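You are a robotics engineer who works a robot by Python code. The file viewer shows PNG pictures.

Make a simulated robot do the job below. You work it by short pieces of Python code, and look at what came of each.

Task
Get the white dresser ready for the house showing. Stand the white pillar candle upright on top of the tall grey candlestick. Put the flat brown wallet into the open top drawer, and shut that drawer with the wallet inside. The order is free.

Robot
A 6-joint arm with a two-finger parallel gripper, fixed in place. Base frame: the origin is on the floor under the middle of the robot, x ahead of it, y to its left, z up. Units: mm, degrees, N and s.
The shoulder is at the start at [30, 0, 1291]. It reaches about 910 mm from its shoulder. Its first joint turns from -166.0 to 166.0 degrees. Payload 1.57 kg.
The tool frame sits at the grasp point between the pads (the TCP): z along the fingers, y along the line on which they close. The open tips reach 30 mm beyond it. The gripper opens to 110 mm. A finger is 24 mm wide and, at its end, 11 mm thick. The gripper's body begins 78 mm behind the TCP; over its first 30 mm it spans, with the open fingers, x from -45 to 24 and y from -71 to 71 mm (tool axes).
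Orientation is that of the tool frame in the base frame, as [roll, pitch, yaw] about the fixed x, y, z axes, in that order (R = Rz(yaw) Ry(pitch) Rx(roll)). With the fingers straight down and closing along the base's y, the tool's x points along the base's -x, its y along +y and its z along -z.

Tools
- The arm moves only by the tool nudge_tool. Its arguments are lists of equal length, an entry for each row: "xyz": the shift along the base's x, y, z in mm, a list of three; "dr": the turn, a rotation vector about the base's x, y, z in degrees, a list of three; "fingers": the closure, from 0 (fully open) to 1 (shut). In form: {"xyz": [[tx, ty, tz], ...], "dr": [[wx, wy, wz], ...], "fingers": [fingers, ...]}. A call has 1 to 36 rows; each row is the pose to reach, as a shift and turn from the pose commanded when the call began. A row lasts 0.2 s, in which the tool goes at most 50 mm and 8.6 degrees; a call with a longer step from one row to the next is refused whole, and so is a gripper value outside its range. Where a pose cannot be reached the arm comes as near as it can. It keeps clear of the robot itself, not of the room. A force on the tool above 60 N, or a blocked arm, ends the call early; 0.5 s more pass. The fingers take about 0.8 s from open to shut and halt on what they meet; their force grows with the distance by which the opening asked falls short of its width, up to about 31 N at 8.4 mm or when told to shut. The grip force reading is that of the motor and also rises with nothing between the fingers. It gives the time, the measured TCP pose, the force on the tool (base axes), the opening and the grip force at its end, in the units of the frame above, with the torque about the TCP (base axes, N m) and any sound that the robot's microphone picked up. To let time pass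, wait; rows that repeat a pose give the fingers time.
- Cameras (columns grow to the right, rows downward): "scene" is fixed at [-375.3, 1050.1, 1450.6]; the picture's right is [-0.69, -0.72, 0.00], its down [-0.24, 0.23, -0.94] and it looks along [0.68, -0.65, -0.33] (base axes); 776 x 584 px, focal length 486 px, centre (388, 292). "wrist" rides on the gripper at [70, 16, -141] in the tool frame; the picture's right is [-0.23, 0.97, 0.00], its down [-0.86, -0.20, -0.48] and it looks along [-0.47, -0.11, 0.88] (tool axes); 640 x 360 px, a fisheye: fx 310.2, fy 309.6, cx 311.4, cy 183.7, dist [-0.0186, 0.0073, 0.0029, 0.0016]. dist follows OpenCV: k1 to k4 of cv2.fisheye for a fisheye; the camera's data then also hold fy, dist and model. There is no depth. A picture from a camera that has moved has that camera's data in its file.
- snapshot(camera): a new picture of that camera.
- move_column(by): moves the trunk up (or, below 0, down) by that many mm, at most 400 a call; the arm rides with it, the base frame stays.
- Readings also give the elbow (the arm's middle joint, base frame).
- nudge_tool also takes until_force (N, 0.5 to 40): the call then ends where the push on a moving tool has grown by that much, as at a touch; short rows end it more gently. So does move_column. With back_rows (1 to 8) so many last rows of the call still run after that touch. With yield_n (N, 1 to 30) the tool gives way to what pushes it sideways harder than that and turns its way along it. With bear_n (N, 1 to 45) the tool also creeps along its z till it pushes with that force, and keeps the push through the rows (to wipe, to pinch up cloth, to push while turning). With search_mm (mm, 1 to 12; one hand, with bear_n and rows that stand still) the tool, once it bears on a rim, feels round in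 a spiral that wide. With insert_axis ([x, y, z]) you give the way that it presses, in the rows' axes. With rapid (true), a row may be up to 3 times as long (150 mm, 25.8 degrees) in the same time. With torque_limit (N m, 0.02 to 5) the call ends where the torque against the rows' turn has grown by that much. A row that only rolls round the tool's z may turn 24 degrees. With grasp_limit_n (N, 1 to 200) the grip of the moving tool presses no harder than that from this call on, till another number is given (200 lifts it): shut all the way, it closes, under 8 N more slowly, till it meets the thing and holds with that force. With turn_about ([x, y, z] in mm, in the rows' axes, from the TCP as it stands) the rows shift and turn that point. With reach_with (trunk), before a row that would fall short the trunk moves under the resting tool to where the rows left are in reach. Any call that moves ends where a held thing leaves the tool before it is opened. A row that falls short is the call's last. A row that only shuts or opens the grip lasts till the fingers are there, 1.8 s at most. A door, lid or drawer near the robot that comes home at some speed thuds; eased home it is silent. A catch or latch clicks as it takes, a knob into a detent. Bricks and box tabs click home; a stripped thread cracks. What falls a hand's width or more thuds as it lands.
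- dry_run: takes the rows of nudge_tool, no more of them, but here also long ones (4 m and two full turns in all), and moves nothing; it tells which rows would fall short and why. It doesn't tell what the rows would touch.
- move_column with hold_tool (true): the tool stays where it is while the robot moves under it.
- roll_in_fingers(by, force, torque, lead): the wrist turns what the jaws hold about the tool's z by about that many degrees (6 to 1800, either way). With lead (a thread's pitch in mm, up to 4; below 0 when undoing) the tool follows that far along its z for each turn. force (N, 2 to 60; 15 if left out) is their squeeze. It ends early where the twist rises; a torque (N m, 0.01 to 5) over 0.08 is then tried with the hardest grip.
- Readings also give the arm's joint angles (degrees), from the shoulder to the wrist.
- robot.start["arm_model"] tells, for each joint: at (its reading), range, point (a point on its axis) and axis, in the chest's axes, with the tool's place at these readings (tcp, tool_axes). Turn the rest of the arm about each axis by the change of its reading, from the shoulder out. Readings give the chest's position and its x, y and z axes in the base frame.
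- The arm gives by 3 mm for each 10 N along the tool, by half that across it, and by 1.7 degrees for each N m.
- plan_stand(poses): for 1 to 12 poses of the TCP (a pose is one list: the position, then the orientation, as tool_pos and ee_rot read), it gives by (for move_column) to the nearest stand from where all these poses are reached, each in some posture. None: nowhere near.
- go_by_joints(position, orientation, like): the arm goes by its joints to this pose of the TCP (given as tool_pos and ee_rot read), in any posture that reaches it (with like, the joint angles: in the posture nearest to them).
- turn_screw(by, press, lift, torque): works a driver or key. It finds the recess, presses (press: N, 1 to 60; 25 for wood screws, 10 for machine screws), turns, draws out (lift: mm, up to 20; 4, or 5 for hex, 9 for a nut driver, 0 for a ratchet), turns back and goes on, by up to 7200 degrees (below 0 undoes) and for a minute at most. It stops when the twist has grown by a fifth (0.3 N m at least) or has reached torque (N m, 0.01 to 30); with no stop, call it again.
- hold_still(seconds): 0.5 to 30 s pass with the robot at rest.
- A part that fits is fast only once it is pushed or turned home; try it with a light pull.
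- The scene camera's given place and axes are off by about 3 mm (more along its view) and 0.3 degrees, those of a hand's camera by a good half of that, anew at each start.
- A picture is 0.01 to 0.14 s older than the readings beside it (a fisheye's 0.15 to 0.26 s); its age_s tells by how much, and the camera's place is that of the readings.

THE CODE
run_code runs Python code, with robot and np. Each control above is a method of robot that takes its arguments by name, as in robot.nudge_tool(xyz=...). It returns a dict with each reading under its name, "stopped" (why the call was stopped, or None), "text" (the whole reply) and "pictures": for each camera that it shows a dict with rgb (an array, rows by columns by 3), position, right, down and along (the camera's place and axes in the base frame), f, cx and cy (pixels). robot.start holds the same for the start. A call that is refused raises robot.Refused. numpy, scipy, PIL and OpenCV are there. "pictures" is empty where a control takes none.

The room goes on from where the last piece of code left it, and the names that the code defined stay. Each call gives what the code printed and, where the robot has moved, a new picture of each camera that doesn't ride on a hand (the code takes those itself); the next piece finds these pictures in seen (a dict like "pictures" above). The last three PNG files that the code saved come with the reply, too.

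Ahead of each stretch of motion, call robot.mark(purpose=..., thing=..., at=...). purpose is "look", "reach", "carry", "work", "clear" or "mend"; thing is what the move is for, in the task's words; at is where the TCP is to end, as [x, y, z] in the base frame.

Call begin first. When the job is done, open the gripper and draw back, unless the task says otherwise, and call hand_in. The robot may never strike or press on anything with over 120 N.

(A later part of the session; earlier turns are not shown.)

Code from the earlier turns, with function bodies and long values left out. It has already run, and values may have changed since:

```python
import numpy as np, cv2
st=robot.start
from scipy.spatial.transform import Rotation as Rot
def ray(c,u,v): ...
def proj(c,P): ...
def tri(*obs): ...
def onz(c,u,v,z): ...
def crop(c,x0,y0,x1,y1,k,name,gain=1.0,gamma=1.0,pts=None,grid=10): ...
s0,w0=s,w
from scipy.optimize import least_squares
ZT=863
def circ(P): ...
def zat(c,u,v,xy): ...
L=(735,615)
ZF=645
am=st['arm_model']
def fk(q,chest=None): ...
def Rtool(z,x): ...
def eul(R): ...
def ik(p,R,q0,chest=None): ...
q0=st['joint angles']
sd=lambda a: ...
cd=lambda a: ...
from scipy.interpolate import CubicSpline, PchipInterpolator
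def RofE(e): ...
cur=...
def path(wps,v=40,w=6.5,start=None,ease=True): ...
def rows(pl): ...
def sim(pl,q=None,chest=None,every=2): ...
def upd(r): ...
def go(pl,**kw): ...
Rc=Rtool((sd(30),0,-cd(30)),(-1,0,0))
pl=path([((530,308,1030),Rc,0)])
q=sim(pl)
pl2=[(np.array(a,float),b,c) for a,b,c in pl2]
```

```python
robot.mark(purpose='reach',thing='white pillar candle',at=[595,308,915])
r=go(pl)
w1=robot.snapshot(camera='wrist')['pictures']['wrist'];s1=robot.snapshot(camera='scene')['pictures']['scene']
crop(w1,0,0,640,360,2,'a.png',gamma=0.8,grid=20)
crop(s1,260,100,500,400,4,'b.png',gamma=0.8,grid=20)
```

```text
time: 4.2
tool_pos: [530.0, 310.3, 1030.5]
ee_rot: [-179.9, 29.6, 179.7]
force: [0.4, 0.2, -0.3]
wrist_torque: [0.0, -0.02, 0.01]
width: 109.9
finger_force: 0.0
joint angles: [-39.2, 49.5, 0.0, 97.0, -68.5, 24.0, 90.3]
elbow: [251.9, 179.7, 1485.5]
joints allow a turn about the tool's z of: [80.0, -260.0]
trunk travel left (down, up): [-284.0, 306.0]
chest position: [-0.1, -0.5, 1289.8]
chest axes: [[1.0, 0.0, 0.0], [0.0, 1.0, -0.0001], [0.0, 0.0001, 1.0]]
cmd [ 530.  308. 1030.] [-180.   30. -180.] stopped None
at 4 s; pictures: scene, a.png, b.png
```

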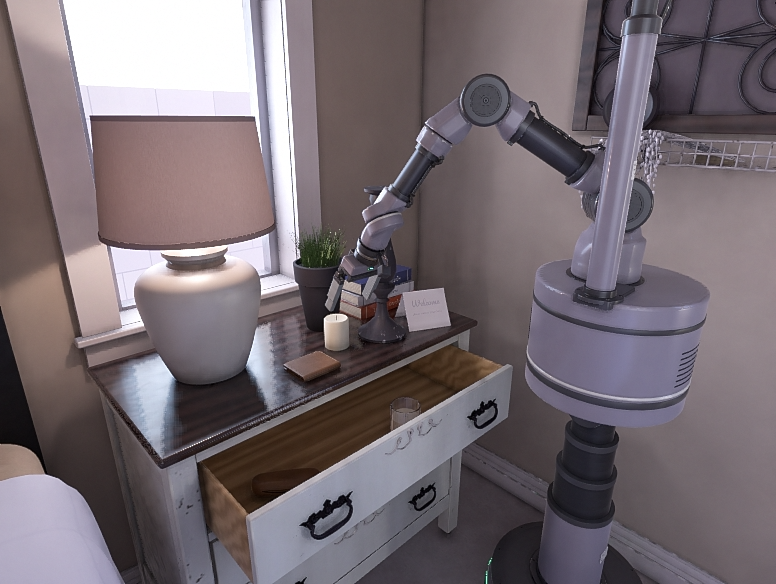

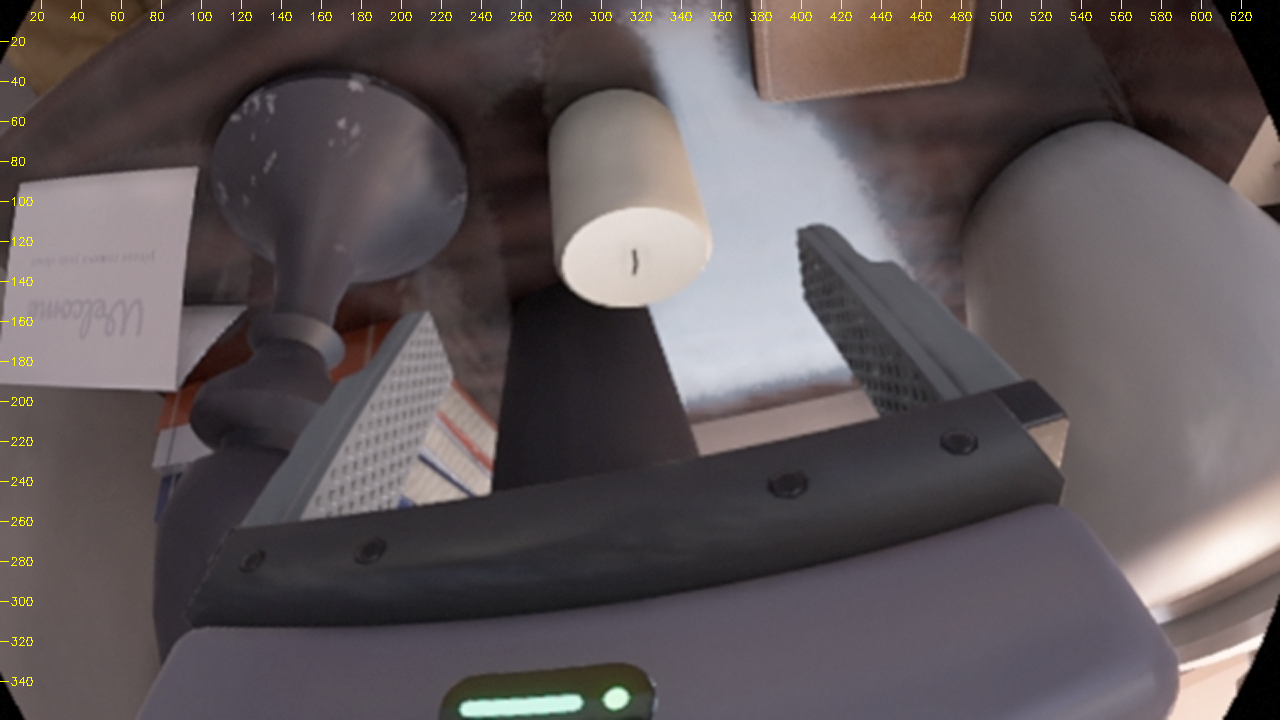

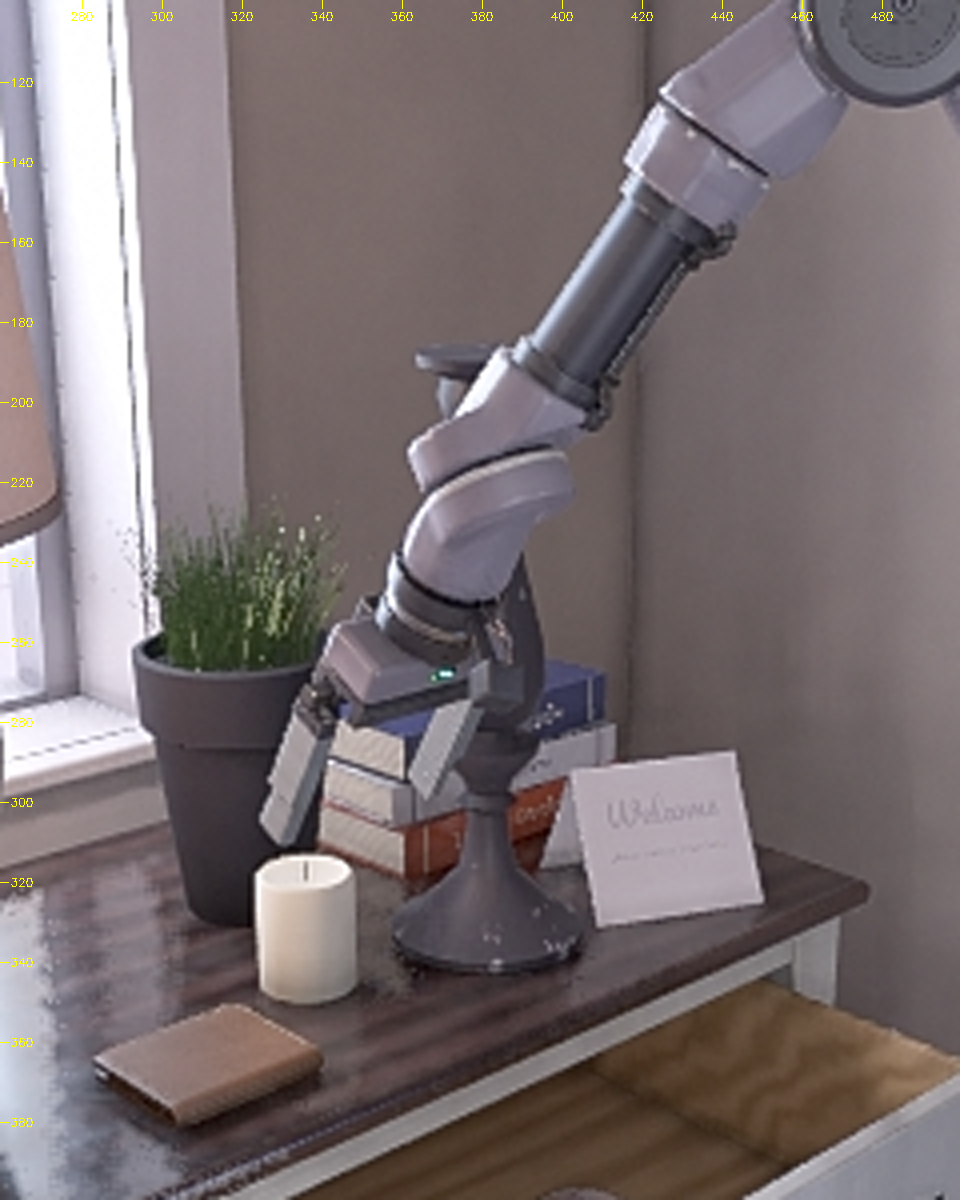

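```python
crop(w1,260,30,380,165,7,'a.png',gamma=1.0)
crop(w1,0,20,250,210,5,'b.png',gamma=0.7)
crop(s1,315,255,395,325,12,'c.png',gamma=0.8)
print(tri((w0,317.3,221.6),(w1,317.3,127.8)),tri((s0,335.6,317.5),(w1,317.3,127.8)))
print(tri((w0,339,199.5),(w1,379,51)),tri((s0,317,349.8),(w1,379,51)))
print(tri((w0,374.3,192),(w1,483,39.5)),tri((s0,282.5,364.5),(w1,483,39.5)))
```

```text
(array([587. , 307.9, 947.9]), [3.1, 3.1]) (array([593.5, 312.4, 946.9]), [4.8, 4.8])
(array([561.2, 378.3, 894.1]), [0.2, 0.2]) (array([578.8, 385.8, 879.9]), [7.0, 7.0])
(array([563.2, 486.5, 891.3]), [0.9, 0.9]) (array([575.3, 496.7, 881. ]), [3.1, 3.1])
at 4 s; pictures: a.png, b.png, c.png
```

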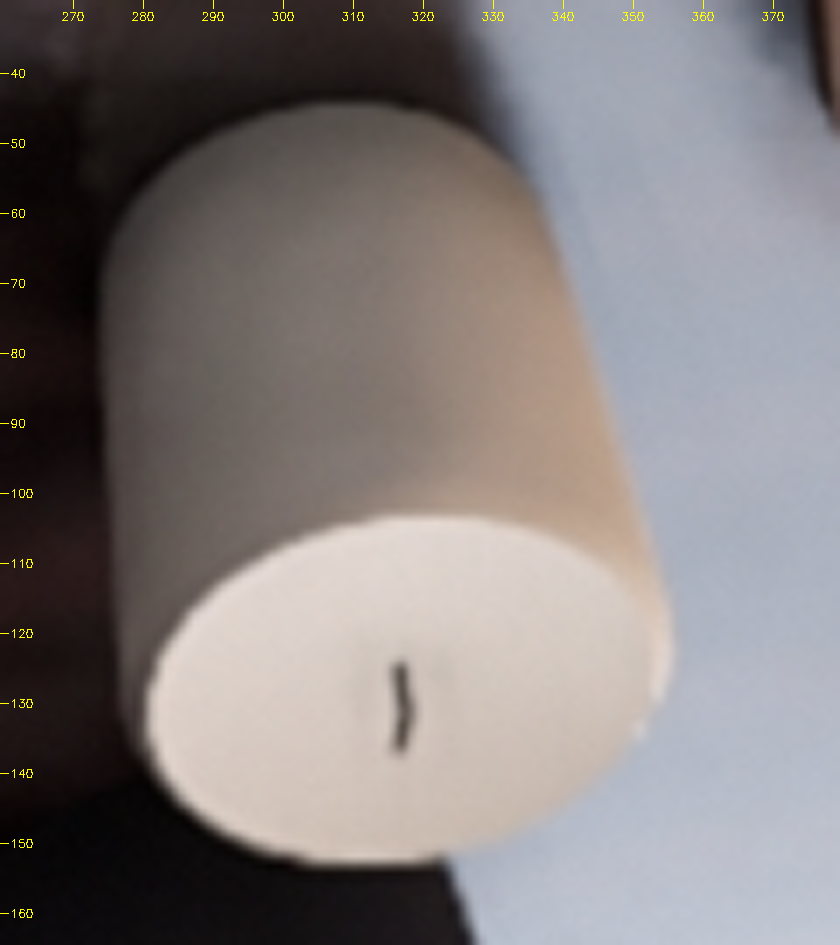

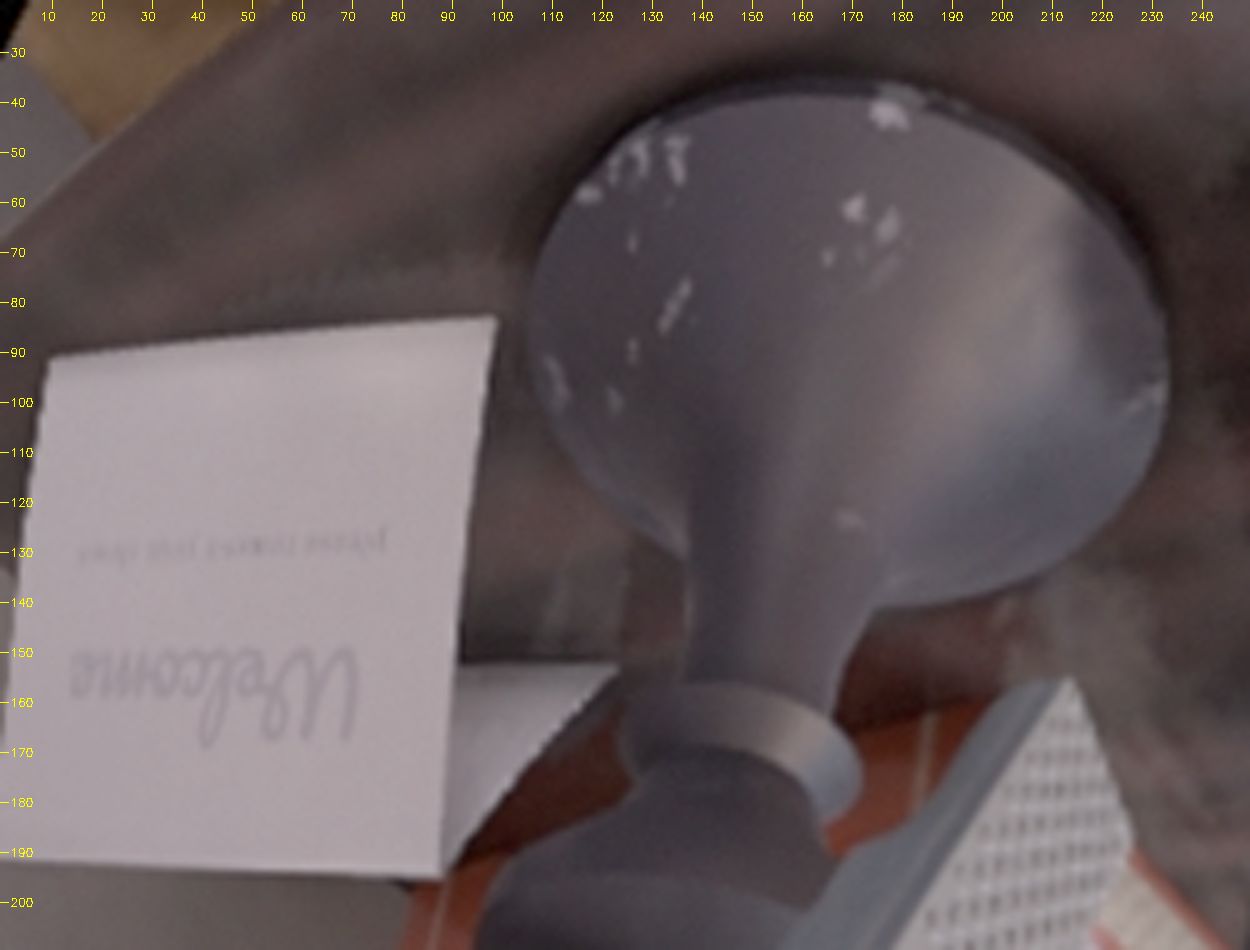

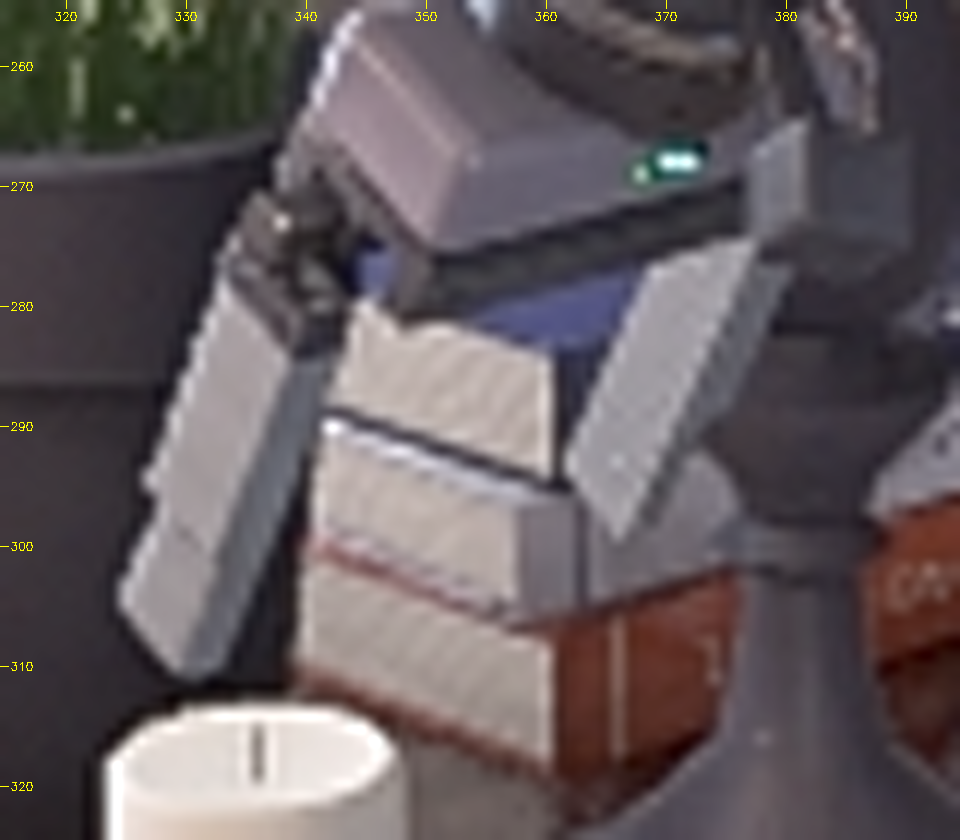

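```python
r1=r
def T(r,pt): return np.array(r['tool_pos'])+np.array(pt,float)@RofE(r['ee_rot']).T
tips=[(12,-55,30),(-12,-55,30),(12,55,30),(-12,55,30),(12,66,30),(-12,66,30)]
print(proj(s1,T(r1,tips)).round(1));print(proj(w1,T(r1,tips)).round(1))
print(proj(s0,T(st,tips)).round(1))
crop(s0,415,40,510,95,10,'a.png',gamma=0.8,pts=proj(s0,T(st,tips)))
crop(w1,190,95,440,205,5,'b.png',gamma=0.8,pts=proj(w1,T(r1,tips)))
crop(w0,195,185,300,245,10,'c.png',gamma=0.7)
```

```text
[[367.2 301.2]
 [362.  295.1]
 [334.1 311.8]
 [328.8 305.3]
 [330.5 313. ]
 [325.3 306.3]]
[[223.7 154.2]
 [236.2 187.2]
 [401.5 115.6]
 [405.7 152.1]
 [418.8 112.5]
 [422.2 148.8]]
[[490.4  81.5]
 [478.4  82.3]
 [446.8  77.3]
 [434.6  78.2]
 [442.   76.8]
 [429.7  77.8]]
at 4 s; pictures: a.png, b.png, c.png
```

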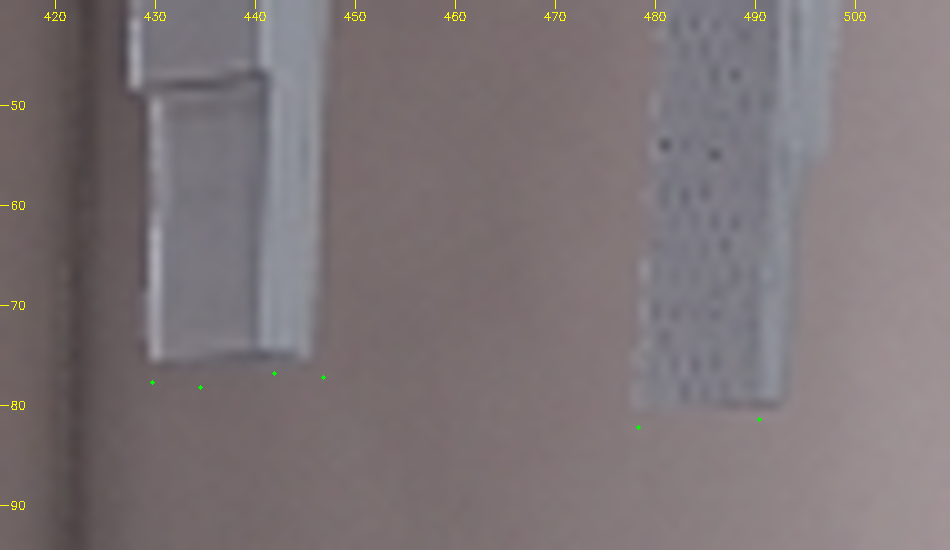

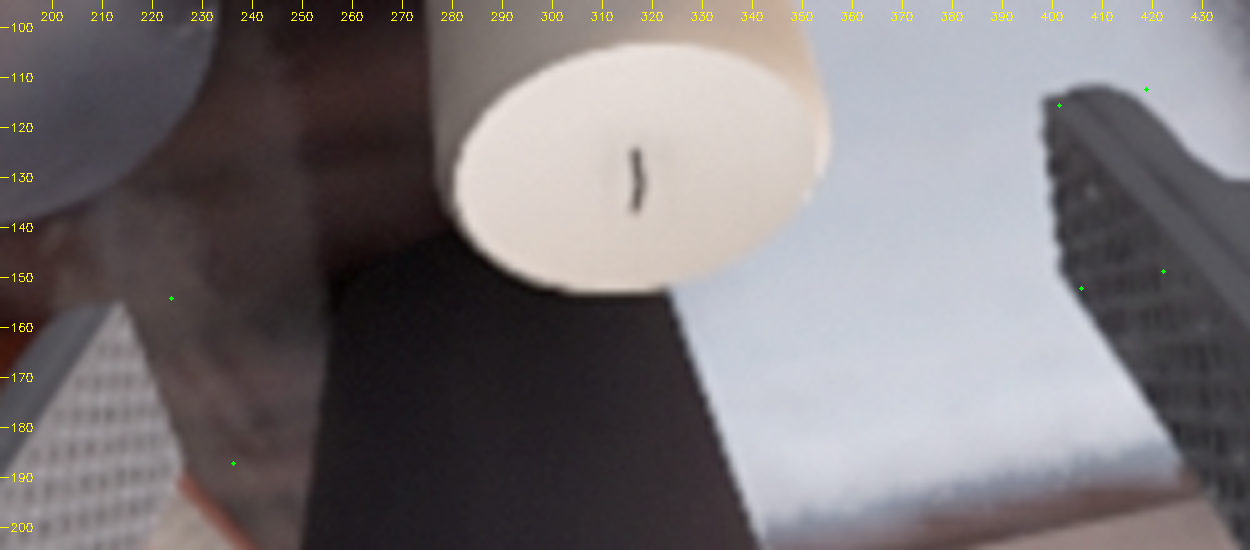

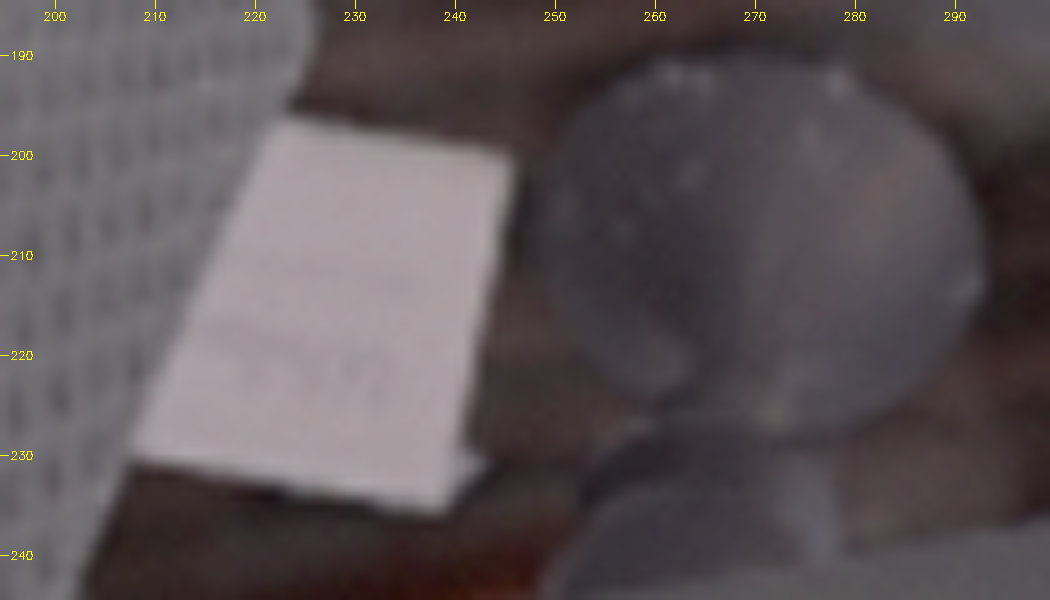

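```python
def adj(c,x):
    c=dict(c);B=np.stack([c['right'],c['down'],c['along']],1)
    U,_,Vt=np.linalg.svd(B);B=U@Vt
    c['position']=np.array(c['position'])+B@x[:3];B=B@Rot.from_rotvec(np.radians(x[3:6])).as_matrix()
    c['right'],c['down'],c['along']=B.T;return c
cams={'s':s0,'w0':w0,'w1':w1}
OBS={'ctop':[('s',335.6,317.5),('w0',317.3,221.6),('w1',317.0,127.5)],
'wickb':[('s',336,319.4),('w1',316.7,124)],
'wickt':[('s',336,314.7),('w1',316.6,137)],
'wb-':[('s',317,349.8),('w0',339,199.5),('w1',379,51)],
'wb+':[('s',282.5,364.5),('w0',374.3,192),('w1',483,39.5)],
'wf-':[('s',339.5,361.5),('w0',333.5,174)],
'wf+':[('s',303.5,376.5),('w0',370.5,168)],
'cardbl':[('s',408.8,331.5),('w0',246,200),('w1',99,82.7)],
'cardbr':[('s',450.7,325.5),('w1',9.5,91)],
'cardtl':[('s',402.3,291.8),('w0',239.3,236),('w1',88.5,195.3)],
'cardback':[('s',394,316.7),('w0',243.5,231),('w1',124,152)],
'spot':[('s',383.7,340),('w0',278.3,192.5),('w1',177.3,42.3)],
'spot2':[('s',381.2,333.7),('w0',275.5,197.5),('w1',177,64.5)],
'df+':[('s',247,516),('w0',440,73)],'df-':[('s',512,366),('w0',182,130)],'tc+':[('s',161,461),('w0',473.5,127)]}
del OBS['spot2']
TOOL=[('s',st,(12,-1,0,30),490.0,80),('s',st,(-12,-1,0,30),478,80.5),('s',st,(12,1,0,30),445.5,75.3),('s',st,(12,1,10,30),440.7,75),('s',st,(-12,1,10,30),429.3,75.8),
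('s',r1,(12,-1,0,30),366.2,299.5),('s',r1,(-12,-1,0,30),361.5,293.2),('s',r1,(12,1,10,30),329.3,311),('s',r1,(-12,1,10,30),324.3,305),
('w1',r1,(12,-1,0,30),214,155),('w1',r1,(-12,-1,0,30),226.5,187.5),('w1',r1,(12,1,0,30),398.3,114),('w1',r1,(-12,1,0,30),401.5,149)]
def BA(verbose=True):
    names=list(OBS);wn=[k for k in cams if k!='s']
    X0=np.array([tri(*[(cams[c],u,v) for c,u,v in OBS[n]])[0] for n in names])
    def un(x):
        C={'s':adj(cams['s'],x[:6])}
        for i,k in enumerate(wn): C[k]=adj(adj(cams[k],x[6:12]),x[14+6*i:20+6*i])
        return C,x[14+6*len(wn):].reshape(-1,3)
    def f(x):
        C,X=un(x);res=[x[:6]/[3,3,5,.3,.3,.3],x[6:12]/[2,2,3,.2,.2,.2],x[12:14]/[2,1.5]]
        for i in range(len(wn)): res.append(x[14+6*i:20+6*i]/[.7,.7,.7,.12,.12,.12])
        for n,P in zip(names,X):
            for c,u,v in OBS[n]: res.append((proj(C[c],P)[0]-[u,v])/(0.6 if c in('s','w0') else 1.2))
        for c,rr,(a,sg,o,z),u,v in TOOL:
            res.append((proj(C[c],T(rr,(a,sg*(rr['width']/2+x[12]+o),z+x[13])))[0]-[u,v])/(0.7 if c=='s' else 2))
        return np.concatenate(res)
    r=least_squares(f,np.r_[np.zeros(14+6*len(wn)),X0.ravel()],loss='soft_l1')
    C,X=un(r.x)
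    if verbose:
        print('scene',r.x[:6].round(2),'wrist',r.x[6:12].round(2),'fing',r.x[12:14].round(2),'cost',r.cost)
        print(r.x[14:14+6*len(wn)].reshape(-1,6).round(2))
        for n,P in zip(names,X): print(n,P.round(1),[(proj(C[c],P)[0]-[u,v]).round(1).tolist() for c,u,v in OBS[n]])
        print(r.fun[-2*len(TOOL):].round(1))
    return r.x,C,dict(zip(names,X))
xb,C,PT=BA()
```

```text
scene [ 1.49  0.81 -0.29 -0.14  0.06 -0.17] wrist [ 2.83  0.33  1.01 -0.03  0.38  0.17] fing [ 1.4  -0.27] cost 12.49387497541229
[[ 0.13  0.01 -0.07  0.01  0.06  0.06]
 [ 0.07  0.03  0.12 -0.02  0.01 -0.01]]
ctop [590.8 314.6 946.3] [[0.2, 0.3], [0.3, -0.4], [-0.1, 0.9]]
wickb [589.6 315.1 942.3] [[-0.1, -0.1], [-0.1, -0.1]]
wickt [591.5 313.1 954.8] [[-0.1, -0.1], [-0.0, -0.1]]
wb- [574.7 387.1 879.7] [[1.4, 0.6], [0.1, 0.2], [0.6, 0.6]]
wb+ [572.5 498.  881.6] [[-0.3, -0.6], [0.3, 0.0], [-0.8, -1.1]]
wf- [484.  388.2 881.9] [[0.2, 0.1], [0.2, 0.2]]
wf+ [487.6 495.3 880.7] [[-0.6, -0.2], [-0.7, -0.5]]
cardbl [519.8 102.8 863.8] [[0.1, -0.0], [0.0, 0.4], [0.0, -0.4]]
cardbr [465.5 -23.3 862.7] [[0.1, -0.1], [0.2, -0.1]]
cardtl [576.7  77.6 966.3] [[-0.7, 0.0], [-0.3, -0.3], [-0.2, 0.2]]
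cardback [633.3  52.3 861.7] [[0.1, 0.1], [-0.0, -0.3], [0.3, 0.7]]
spot [510.7 213.  875.1] [[-0.0, 0.0], [0.0, 0.3], [-0.1, -0.3]]
df+ [264.8 767.5 805.4] [[0.2, 0.1], [0.4, 0.3]]
df- [260.3 -46.7 796.2] [[-0.2, 0.0], [-0.2, -0.1]]
tc+ [432.2 842.2 864.1] [[0.0, 0.0], [0.1, 0.1]]
[ 0.3 -0.2  0.2  0.2 -0.1  0.1  0.4 -0.1 -0.8  0.1  0.4 -0.1 -0.3  0.2
  0.   0.4 -0.3 -0.5  0.3 -0.4  0.4 -0.1 -0.5 -0.2  0.2  0.8]
at 4 s; pictures: none, as the robot has not moved
```

```python
ZT=863
print('candle top',circ([onz(C['w1'],u,v,946) for u,v in [(280.3,131),(285,118),(300,107),(320,103),(340,107.5),(353,124),(346,139),(330,150),(310,153),(290,147)]]))
print('candle bot',circ([onz(C['w1'],u,v,864) for u,v in [(274,68),(280,56.5),(292,47.5),(308,43.8),(322,46),(334,53)]]))
print('candle bot s',circ([onz(C['s'],u,v,864) for u,v in [(324.7,346.5),(329,349.3),(336,350.3),(343,349),(348.3,345)]]))
print('stick base',circ([onz(C['w1'],u,v,871) for u,v in [(105.5,85),(111,63),(125,46),(145,37.5),(165,36),(190,41),(215,57),(230,77),(233.5,95),(227,117),(210,133),(185,141),(125,123),(110,103)]]))
print('stick base w0',circ([onz(C['w0'],u,v,871) for u,v in [(248.5,208),(252,197),(268,189.5),(285,195),(293,209),(288,222),(275,228),(255,221.5)]]))
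print('top',zat(C['s'],381.2,187.7,(565,171)),zat(C['s'],363.2,187.7,(565,171)),zat(C['s'],399.2,187.7,(565,171)))
```

```text
candle top (array([593.1, 314.1,  30.6]), array([-0.3,  0.2,  0.4,  0.1, -0.4,  0.2, -0.5,  0.6,  0.2, -0.4]))
candle bot (array([593.4, 315. ,  34.1]), array([ 0. , -0.1,  0.1,  0. , -0.2,  0.1]))
candle bot s (array([594.2, 313. ,  32.5]), array([ 0.1, -0.4,  0.6, -0.3,  0.1]))
stick base (array([566.5, 170.1,  72.1]), array([-1.1, -0.6,  1.3,  1.3,  0.7,  0.4, -0.8, -0.7, -1.1, -0.6,  0.8,
        1.9, -0.1, -1.3]))
stick base w0 (array([566.1, 171. ,  71.8]), array([-1.2,  0.1,  1.2, -0.1, -1. , -0.2,  1.2,  0. ]))
top (array([ 564.9,  170.9, 1281. ]), np.float64(0.1)) (array([ 595.7,  206.5, 1281.2]), np.float64(46.9)) (array([ 531.6,  137.7, 1281.3]), np.float64(47.1))
at 4 s; pictures: none, as the robot has not moved
```

```python
robot.mark(purpose='reach',thing='white pillar candle',at=[593,313,915])
pl=path([((565,313,965),Rc,0.08),((593,313,915),Rc,0.12)],v=28)
r=go(pl)
r2=r
w2=robot.snapshot(camera='wrist')['pictures']['wrist'];s2=robot.snapshot(camera='scene')['pictures']['scene']
crop(w2,0,0,640,360,2,'a.png',gamma=0.8,grid=20)
crop(s2,280,240,420,380,7,'b.png',gamma=0.8,grid=20)
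```

```text
time: 6.7
tool_pos: [593.4, 312.3, 916.0]
ee_rot: [-179.9, 29.8, -179.9]
force: [-0.3, -0.9, 0.2]
wrist_torque: [-0.01, 0.0, 0.02]
width: 96.9
finger_force: 0.0
joint angles: [-35.2, 70.7, 0.0, 75.7, -69.0, 21.6, 88.2]
elbow: [304.6, 190.4, 1369.1]
joints allow a turn about the tool's z of: [80.0, -260.0]
trunk travel left (down, up): [-284.0, 306.0]
chest position: [0.0, -0.7, 1289.8]
chest axes: [[1.0, 0.0, 0.0], [0.0, 1.0, 0.0001], [0.0, -0.0001, 1.0]]
cmd [593. 313. 915.] [180.  30. 180.] stopped None
at 7 s; pictures: scene, a.png, b.png
```

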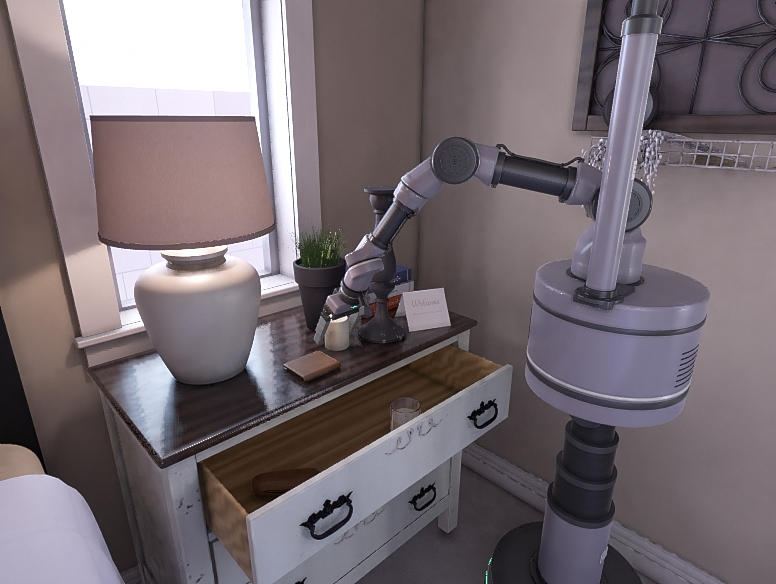

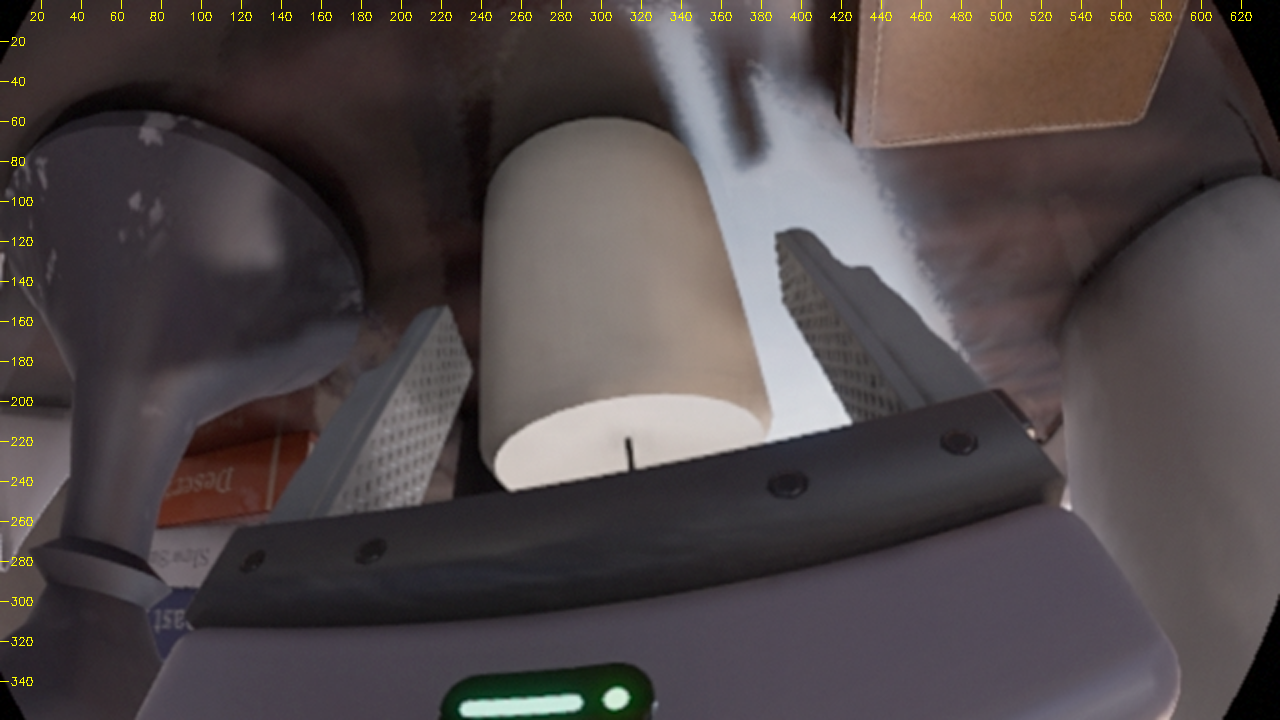

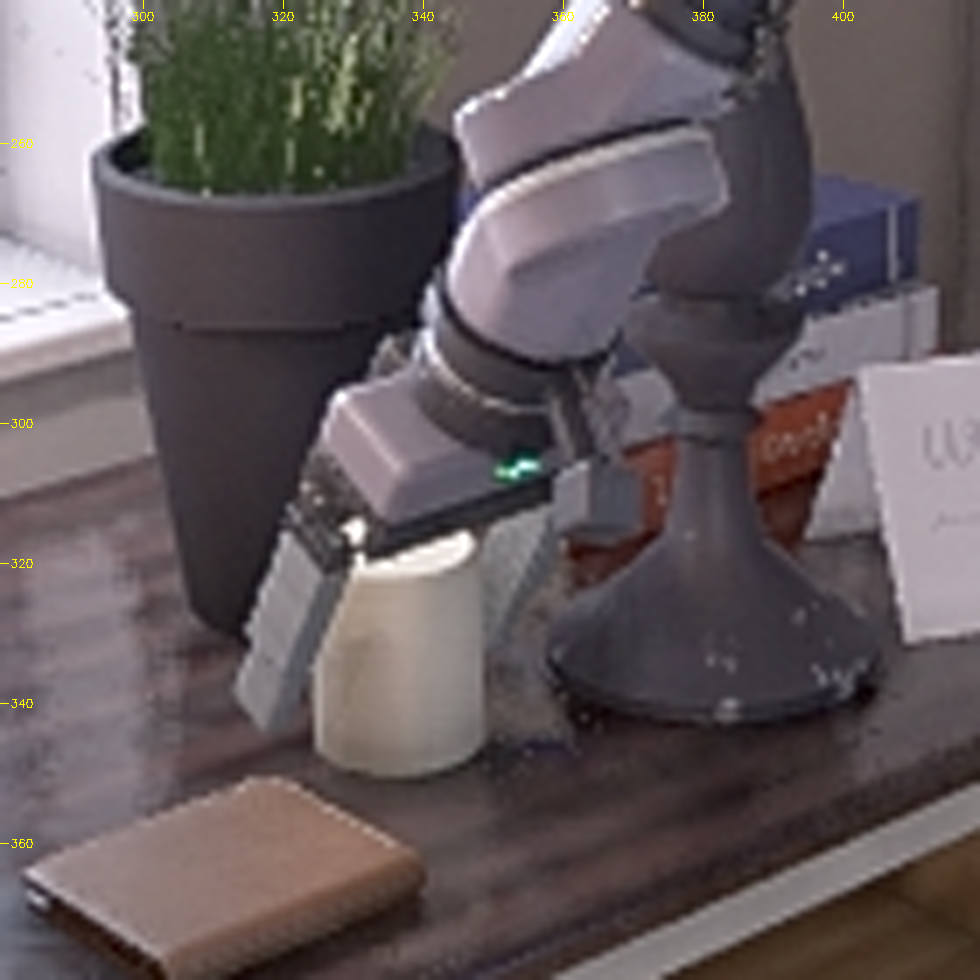

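```python
W2=adj(w2,xb[6:12])
print('candle bot',circ([onz(W2,u,v,864) for u,v in [(245,90),(255,76),(275,63),(300,58),(325,62),(342,73)]]))
print('candle top',circ([onz(W2,u,v,946) for u,v in [(246.5,231),(260,215),(290,202),(330,196),(365,201),(382,213),(254,244)]]))
print(tri((W2,314,218),(C['s'],336,319.4),(C['w1'],316.7,124)))
print('spot',tri((W2,75,66),(C['s'],383.7,340),(C['w1'],177.3,42.3)))
print(proj(s2,T(r2,[(70,16,-141),(85,16,-141),(70,0,-141),(70,16,-156)])))
robot.mark(purpose='reach',thing='white pillar candle',at=[593,313,915])
r=go([(cur['p'],cur['R'],1.0)])
```

```text
candle bot (array([593.8, 312.7,  33.7]), array([ 0.1, -0.1, -0. ,  0. ,  0.1, -0.1]))
candle top (array([600.6, 312.2,  32.8]), array([ 0.2, -0.2, -0. ,  0.3, -0.2,  0.1, -0.1]))
(array([589.8, 314.6, 942.9]), [1.6, 0.9, 0.8])
spot (array([509.6, 213.1, 876.8]), [1.9, 1.3, 0.9])
[[364.09307384 313.91988135]
 [367.66555722 318.20295197]
 [368.96930336 312.22768351]
 [366.01969084 309.78581616]]
time: 7.7
tool_pos: [593.3, 312.4, 916.1]
ee_rot: [-179.9, 29.8, -179.9]
force: [0.4, 0.1, 0.1]
mean force: [0.11, -0.04, -0.01]
wrist_torque: [0.01, 0.0, 0.0]
width: 65.2
finger_force: 30.5
joint angles: [-35.3, 70.7, 0.0, 75.7, -68.9, 21.7, 88.1]
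elbow: [304.6, 190.4, 1369.1]
joints allow a turn about the tool's z of: [80.0, -260.0]
trunk travel left (down, up): [-284.0, 306.0]
chest position: [-0.1, -0.6, 1289.8]
chest axes: [[1.0, 0.0, 0.0], [0.0, 1.0, 0.0], [0.0, 0.0, 1.0]]
cmd [593. 313. 915.] [180.  30. 180.] stopped None
at 8 s; pictures: scene
```

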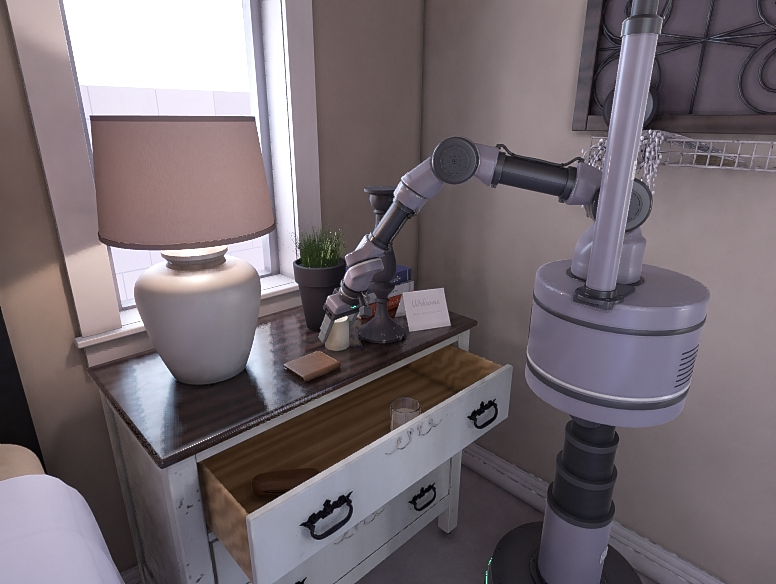

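```python
w3=robot.snapshot(camera='wrist')['pictures']['wrist'];r3=r
pl=path([((588,316,965),Rc,1),((562,325,1150),Rc,1),((556,318,1335),Rc,1),((560,262,1388),Rc,1),((565,171,1364),Rc,1)],v=36)
print(len(pl));sim(pl,every=3)
d=robot.dry_run(**rows(pl))['text'];print(d)
if 'every row' in d:
    robot.mark(purpose='carry',thing='white pillar candle onto the tall grey candlestick',at=[565,171,1334])
    r=go(pl);r4=r
    w4=robot.snapshot(camera='wrist')['pictures']['wrist'];s4=robot.snapshot(camera='scene')['pictures']['scene']
    crop(w4,160,0,460,260,4,'a.png',gamma=0.8,grid=20)
    crop(s4,335,110,435,220,9,'b.png',gamma=0.8,grid=10)
```

```text
19
0 [592. 314. 926.] [-36.  69.   0.  77. -69.  22.  88.] dq 2 err 0.0 elb/wr [[302.0, 193.0, 1378.0], [471.0, 314.0, 1136.0]]
3 [ 580.  319. 1020.] [-37.  56.   0.  84. -58.  26.  75.] dq 5 err 0.0 elb/wr [[274.0, 182.0, 1451.0], [459.0, 319.0, 1230.0]]
6 [ 564.  325. 1124.] [-38.  43.   0.  88. -47.  35.  59.] dq 5 err 0.0 elb/wr [[236.0, 162.0, 1515.0], [443.0, 325.0, 1335.0]]
9 [ 558.  324. 1230.] [-39.  34.   0.  83. -41.  49.  43.] dq 5 err 0.0 elb/wr [[204.0, 138.0, 1554.0], [437.0, 324.0, 1441.0]]
12 [ 556.  318. 1336.] [-38.  29.   0.  73. -40.  66.  29.] dq 6 err 0.0 elb/wr [[185.0, 121.0, 1573.0], [435.0, 318.0, 1546.0]]
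15 [ 562.  237. 1387.] [-30.  21.   0.  76. -36.  68.  17.] dq 5 err 0.0 elb/wr [[164.0, 77.0, 1598.0], [440.0, 237.0, 1598.0]]
18 [ 565.  171. 1364.] [-23.  16.   0.  87. -30.  58.  14.] dq 2 err 0.0 elb/wr [[151.0, 50.0, 1609.0], [444.0, 171.0, 1574.0]]
every row is in reach
time: 12.0
tool_pos: [565.0, 172.0, 1364.7]
ee_rot: [-179.9, 29.8, -179.8]
force: [0.2, -0.6, -3.0]
wrist_torque: [0.01, 0.01, -0.02]
width: 65.2
finger_force: 30.5
joint angles: [-22.5, 16.3, 0.0, 86.4, -30.1, 58.9, 13.2]
elbow: [151.4, 47.9, 1606.1]
joints allow a turn about the tool's z of: [160.0, -180.0]
trunk travel left (down, up): [-284.0, 306.0]
chest position: [0.1, -0.5, 1289.8]
chest axes: [[1.0, 0.0, -0.0002], [0.0, 1.0, -0.0001], [0.0002, 0.0001, 1.0]]
cmd [ 565.  171. 1364.] [180.  30. 180.] stopped None
at 12 s; pictures: scene, a.png, b.png
```

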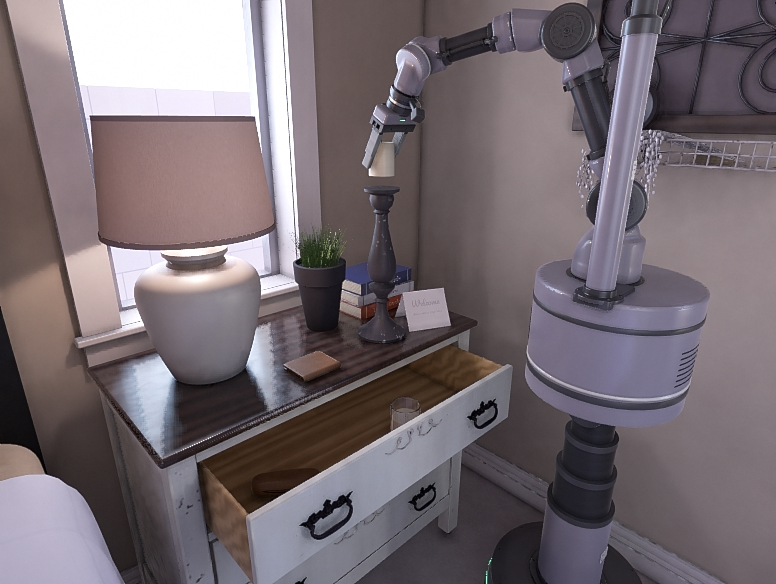

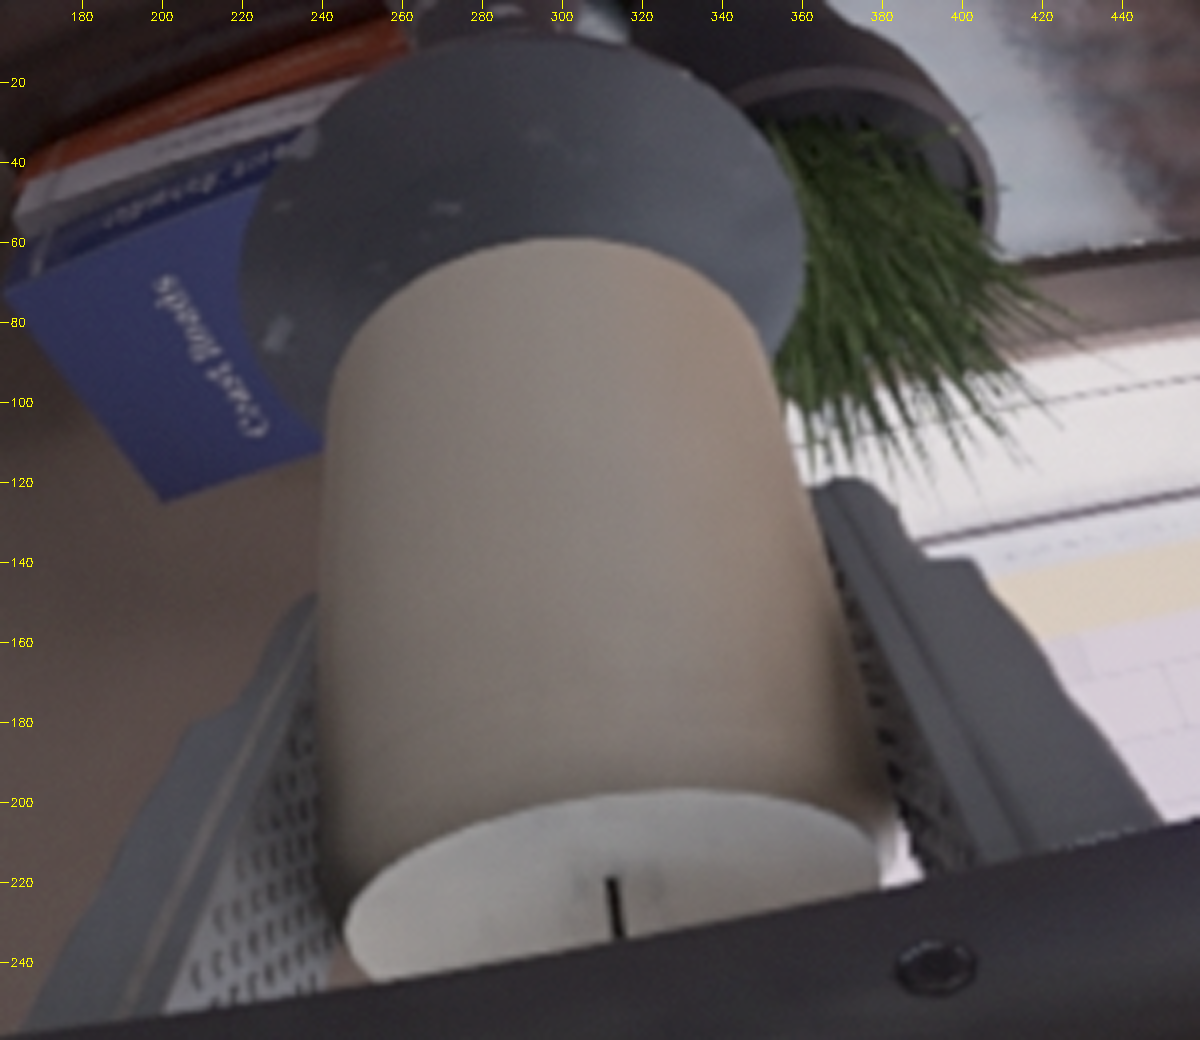

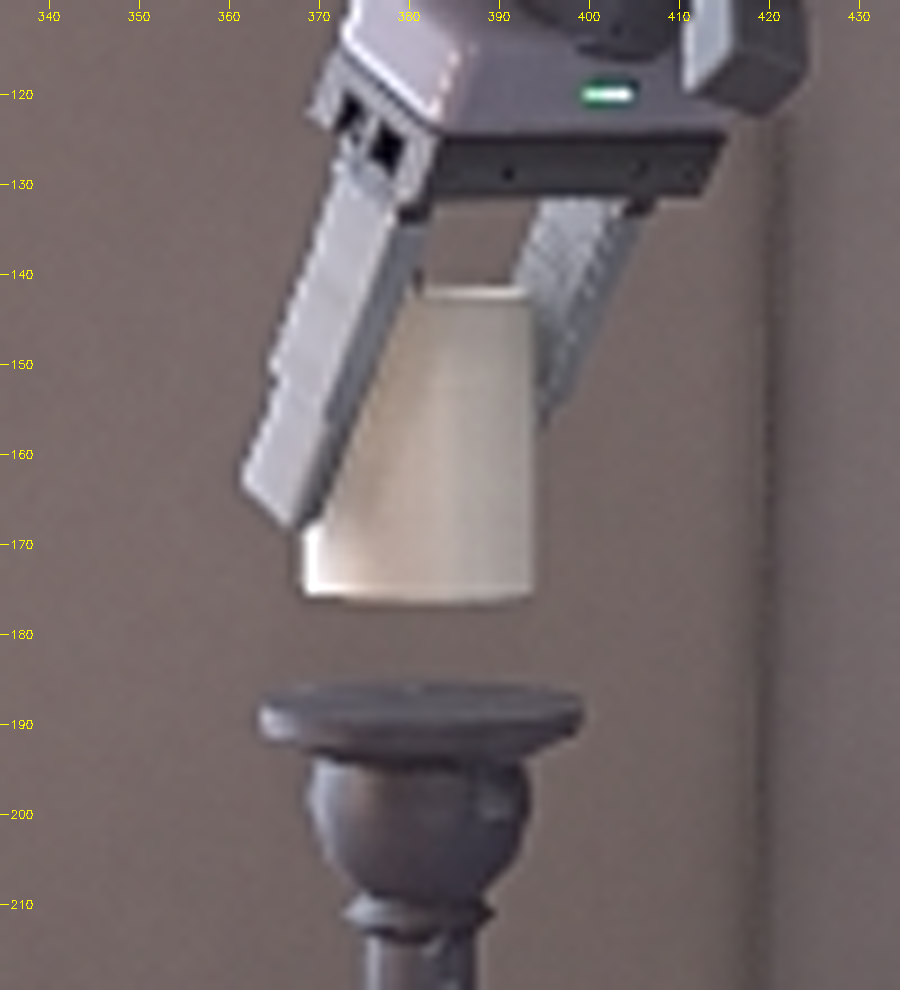

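```python
W4=adj(w4,xb[6:12])
for z in (1278,1281,1284):
    print('plate',z,circ([onz(W4,u,v,z) for u,v in [(219.5,68),(225,47),(240,29),(262,15),(295,8.5),(325,14.5),(348,30),(359,48),(361,62),(355,85),(225,91),(238,108)]]))
print('candle bot',circ([onz(W4,u,v,1364.7-52) for u,v in [(243.5,92),(255,76.5),(275,63.5),(300,58.7),(325,62.5),(342,73)]]))
```

```text
plate 1278 (array([566.1, 170.2,  49.8]), array([-0.3, -0.2, -0.4,  0.1,  0.4,  0.3,  0.2,  0.1, -0.3, -0.4, -0.4,
        0.9]))
plate 1281 (array([563.9, 170.6,  48.9]), array([-0.3, -0.1, -0.5,  0.1,  0.4,  0.3,  0.2,  0. , -0.3, -0.4, -0.4,
        0.9]))
plate 1284 (array([561.6, 170.9,  48.1]), array([-0.3, -0.1, -0.4,  0.1,  0.4,  0.3,  0.1,  0.1, -0.2, -0.4, -0.3,
        0.9]))
candle bot (array([565.5, 172.2,  34.4]), array([ 0.1, -0.3,  0.1,  0. ,  0.1, -0.1]))
at 12 s; pictures: none, as the robot has not moved
```

```python
robot.mark(purpose='carry',thing='white pillar candle onto the tall grey candlestick',at=[564,170,1333])
zs=[1359,1354,1349,1344.5,1341,1338.5]+list(np.arange(1337,1325,-1.2))
pl=[(np.array([564.2+0.8*max(0,(z-1345)/19),169.7+1.3*max(0,(z-1345)/19),z]),Rc,1.0) for z in zs]
r=go(pl,until_force=2.5);r5=r
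w5=robot.snapshot(camera='wrist')['pictures']['wrist'];s5=robot.snapshot(camera='scene')['pictures']['scene']
crop(w5,160,0,460,260,4,'a.png',gamma=0.8,grid=20)
crop(s5,335,110,435,220,9,'b.png',gamma=0.8,grid=10)
```

```text
time: 15.1
tool_pos: [564.6, 170.0, 1333.3]
ee_rot: [-179.9, 29.8, -179.9]
force: [-0.1, 0.6, -2.9]
wrist_torque: [0.01, 0.02, -0.01]
width: 65.2
finger_force: 31.6
joint angles: [-22.4, 17.0, 0.0, 91.1, -29.5, 52.6, 16.8]
elbow: [155.0, 50.8, 1609.7]
joints allow a turn about the tool's z of: [150.0, -190.0]
trunk travel left (down, up): [-284.0, 306.0]
chest position: [0.0, -0.5, 1289.7]
chest axes: [[1.0, 0.0, -0.0001], [0.0, 1.0, -0.0001], [0.0001, 0.0001, 1.0]]
stopped in row 13: the force on the tool changed by as much as was asked; the commanded pose now lies on the row's line, as far along as the tool got
cmd [ 564.6  170.  1333.3] [-179.9   29.8 -179.9] stopped stopped in row 13: the force on the tool changed by as much as was asked; the commanded pose now lies on the row's line, as far along as the tool got
at 15 s; pictures: scene, a.png, b.png
```

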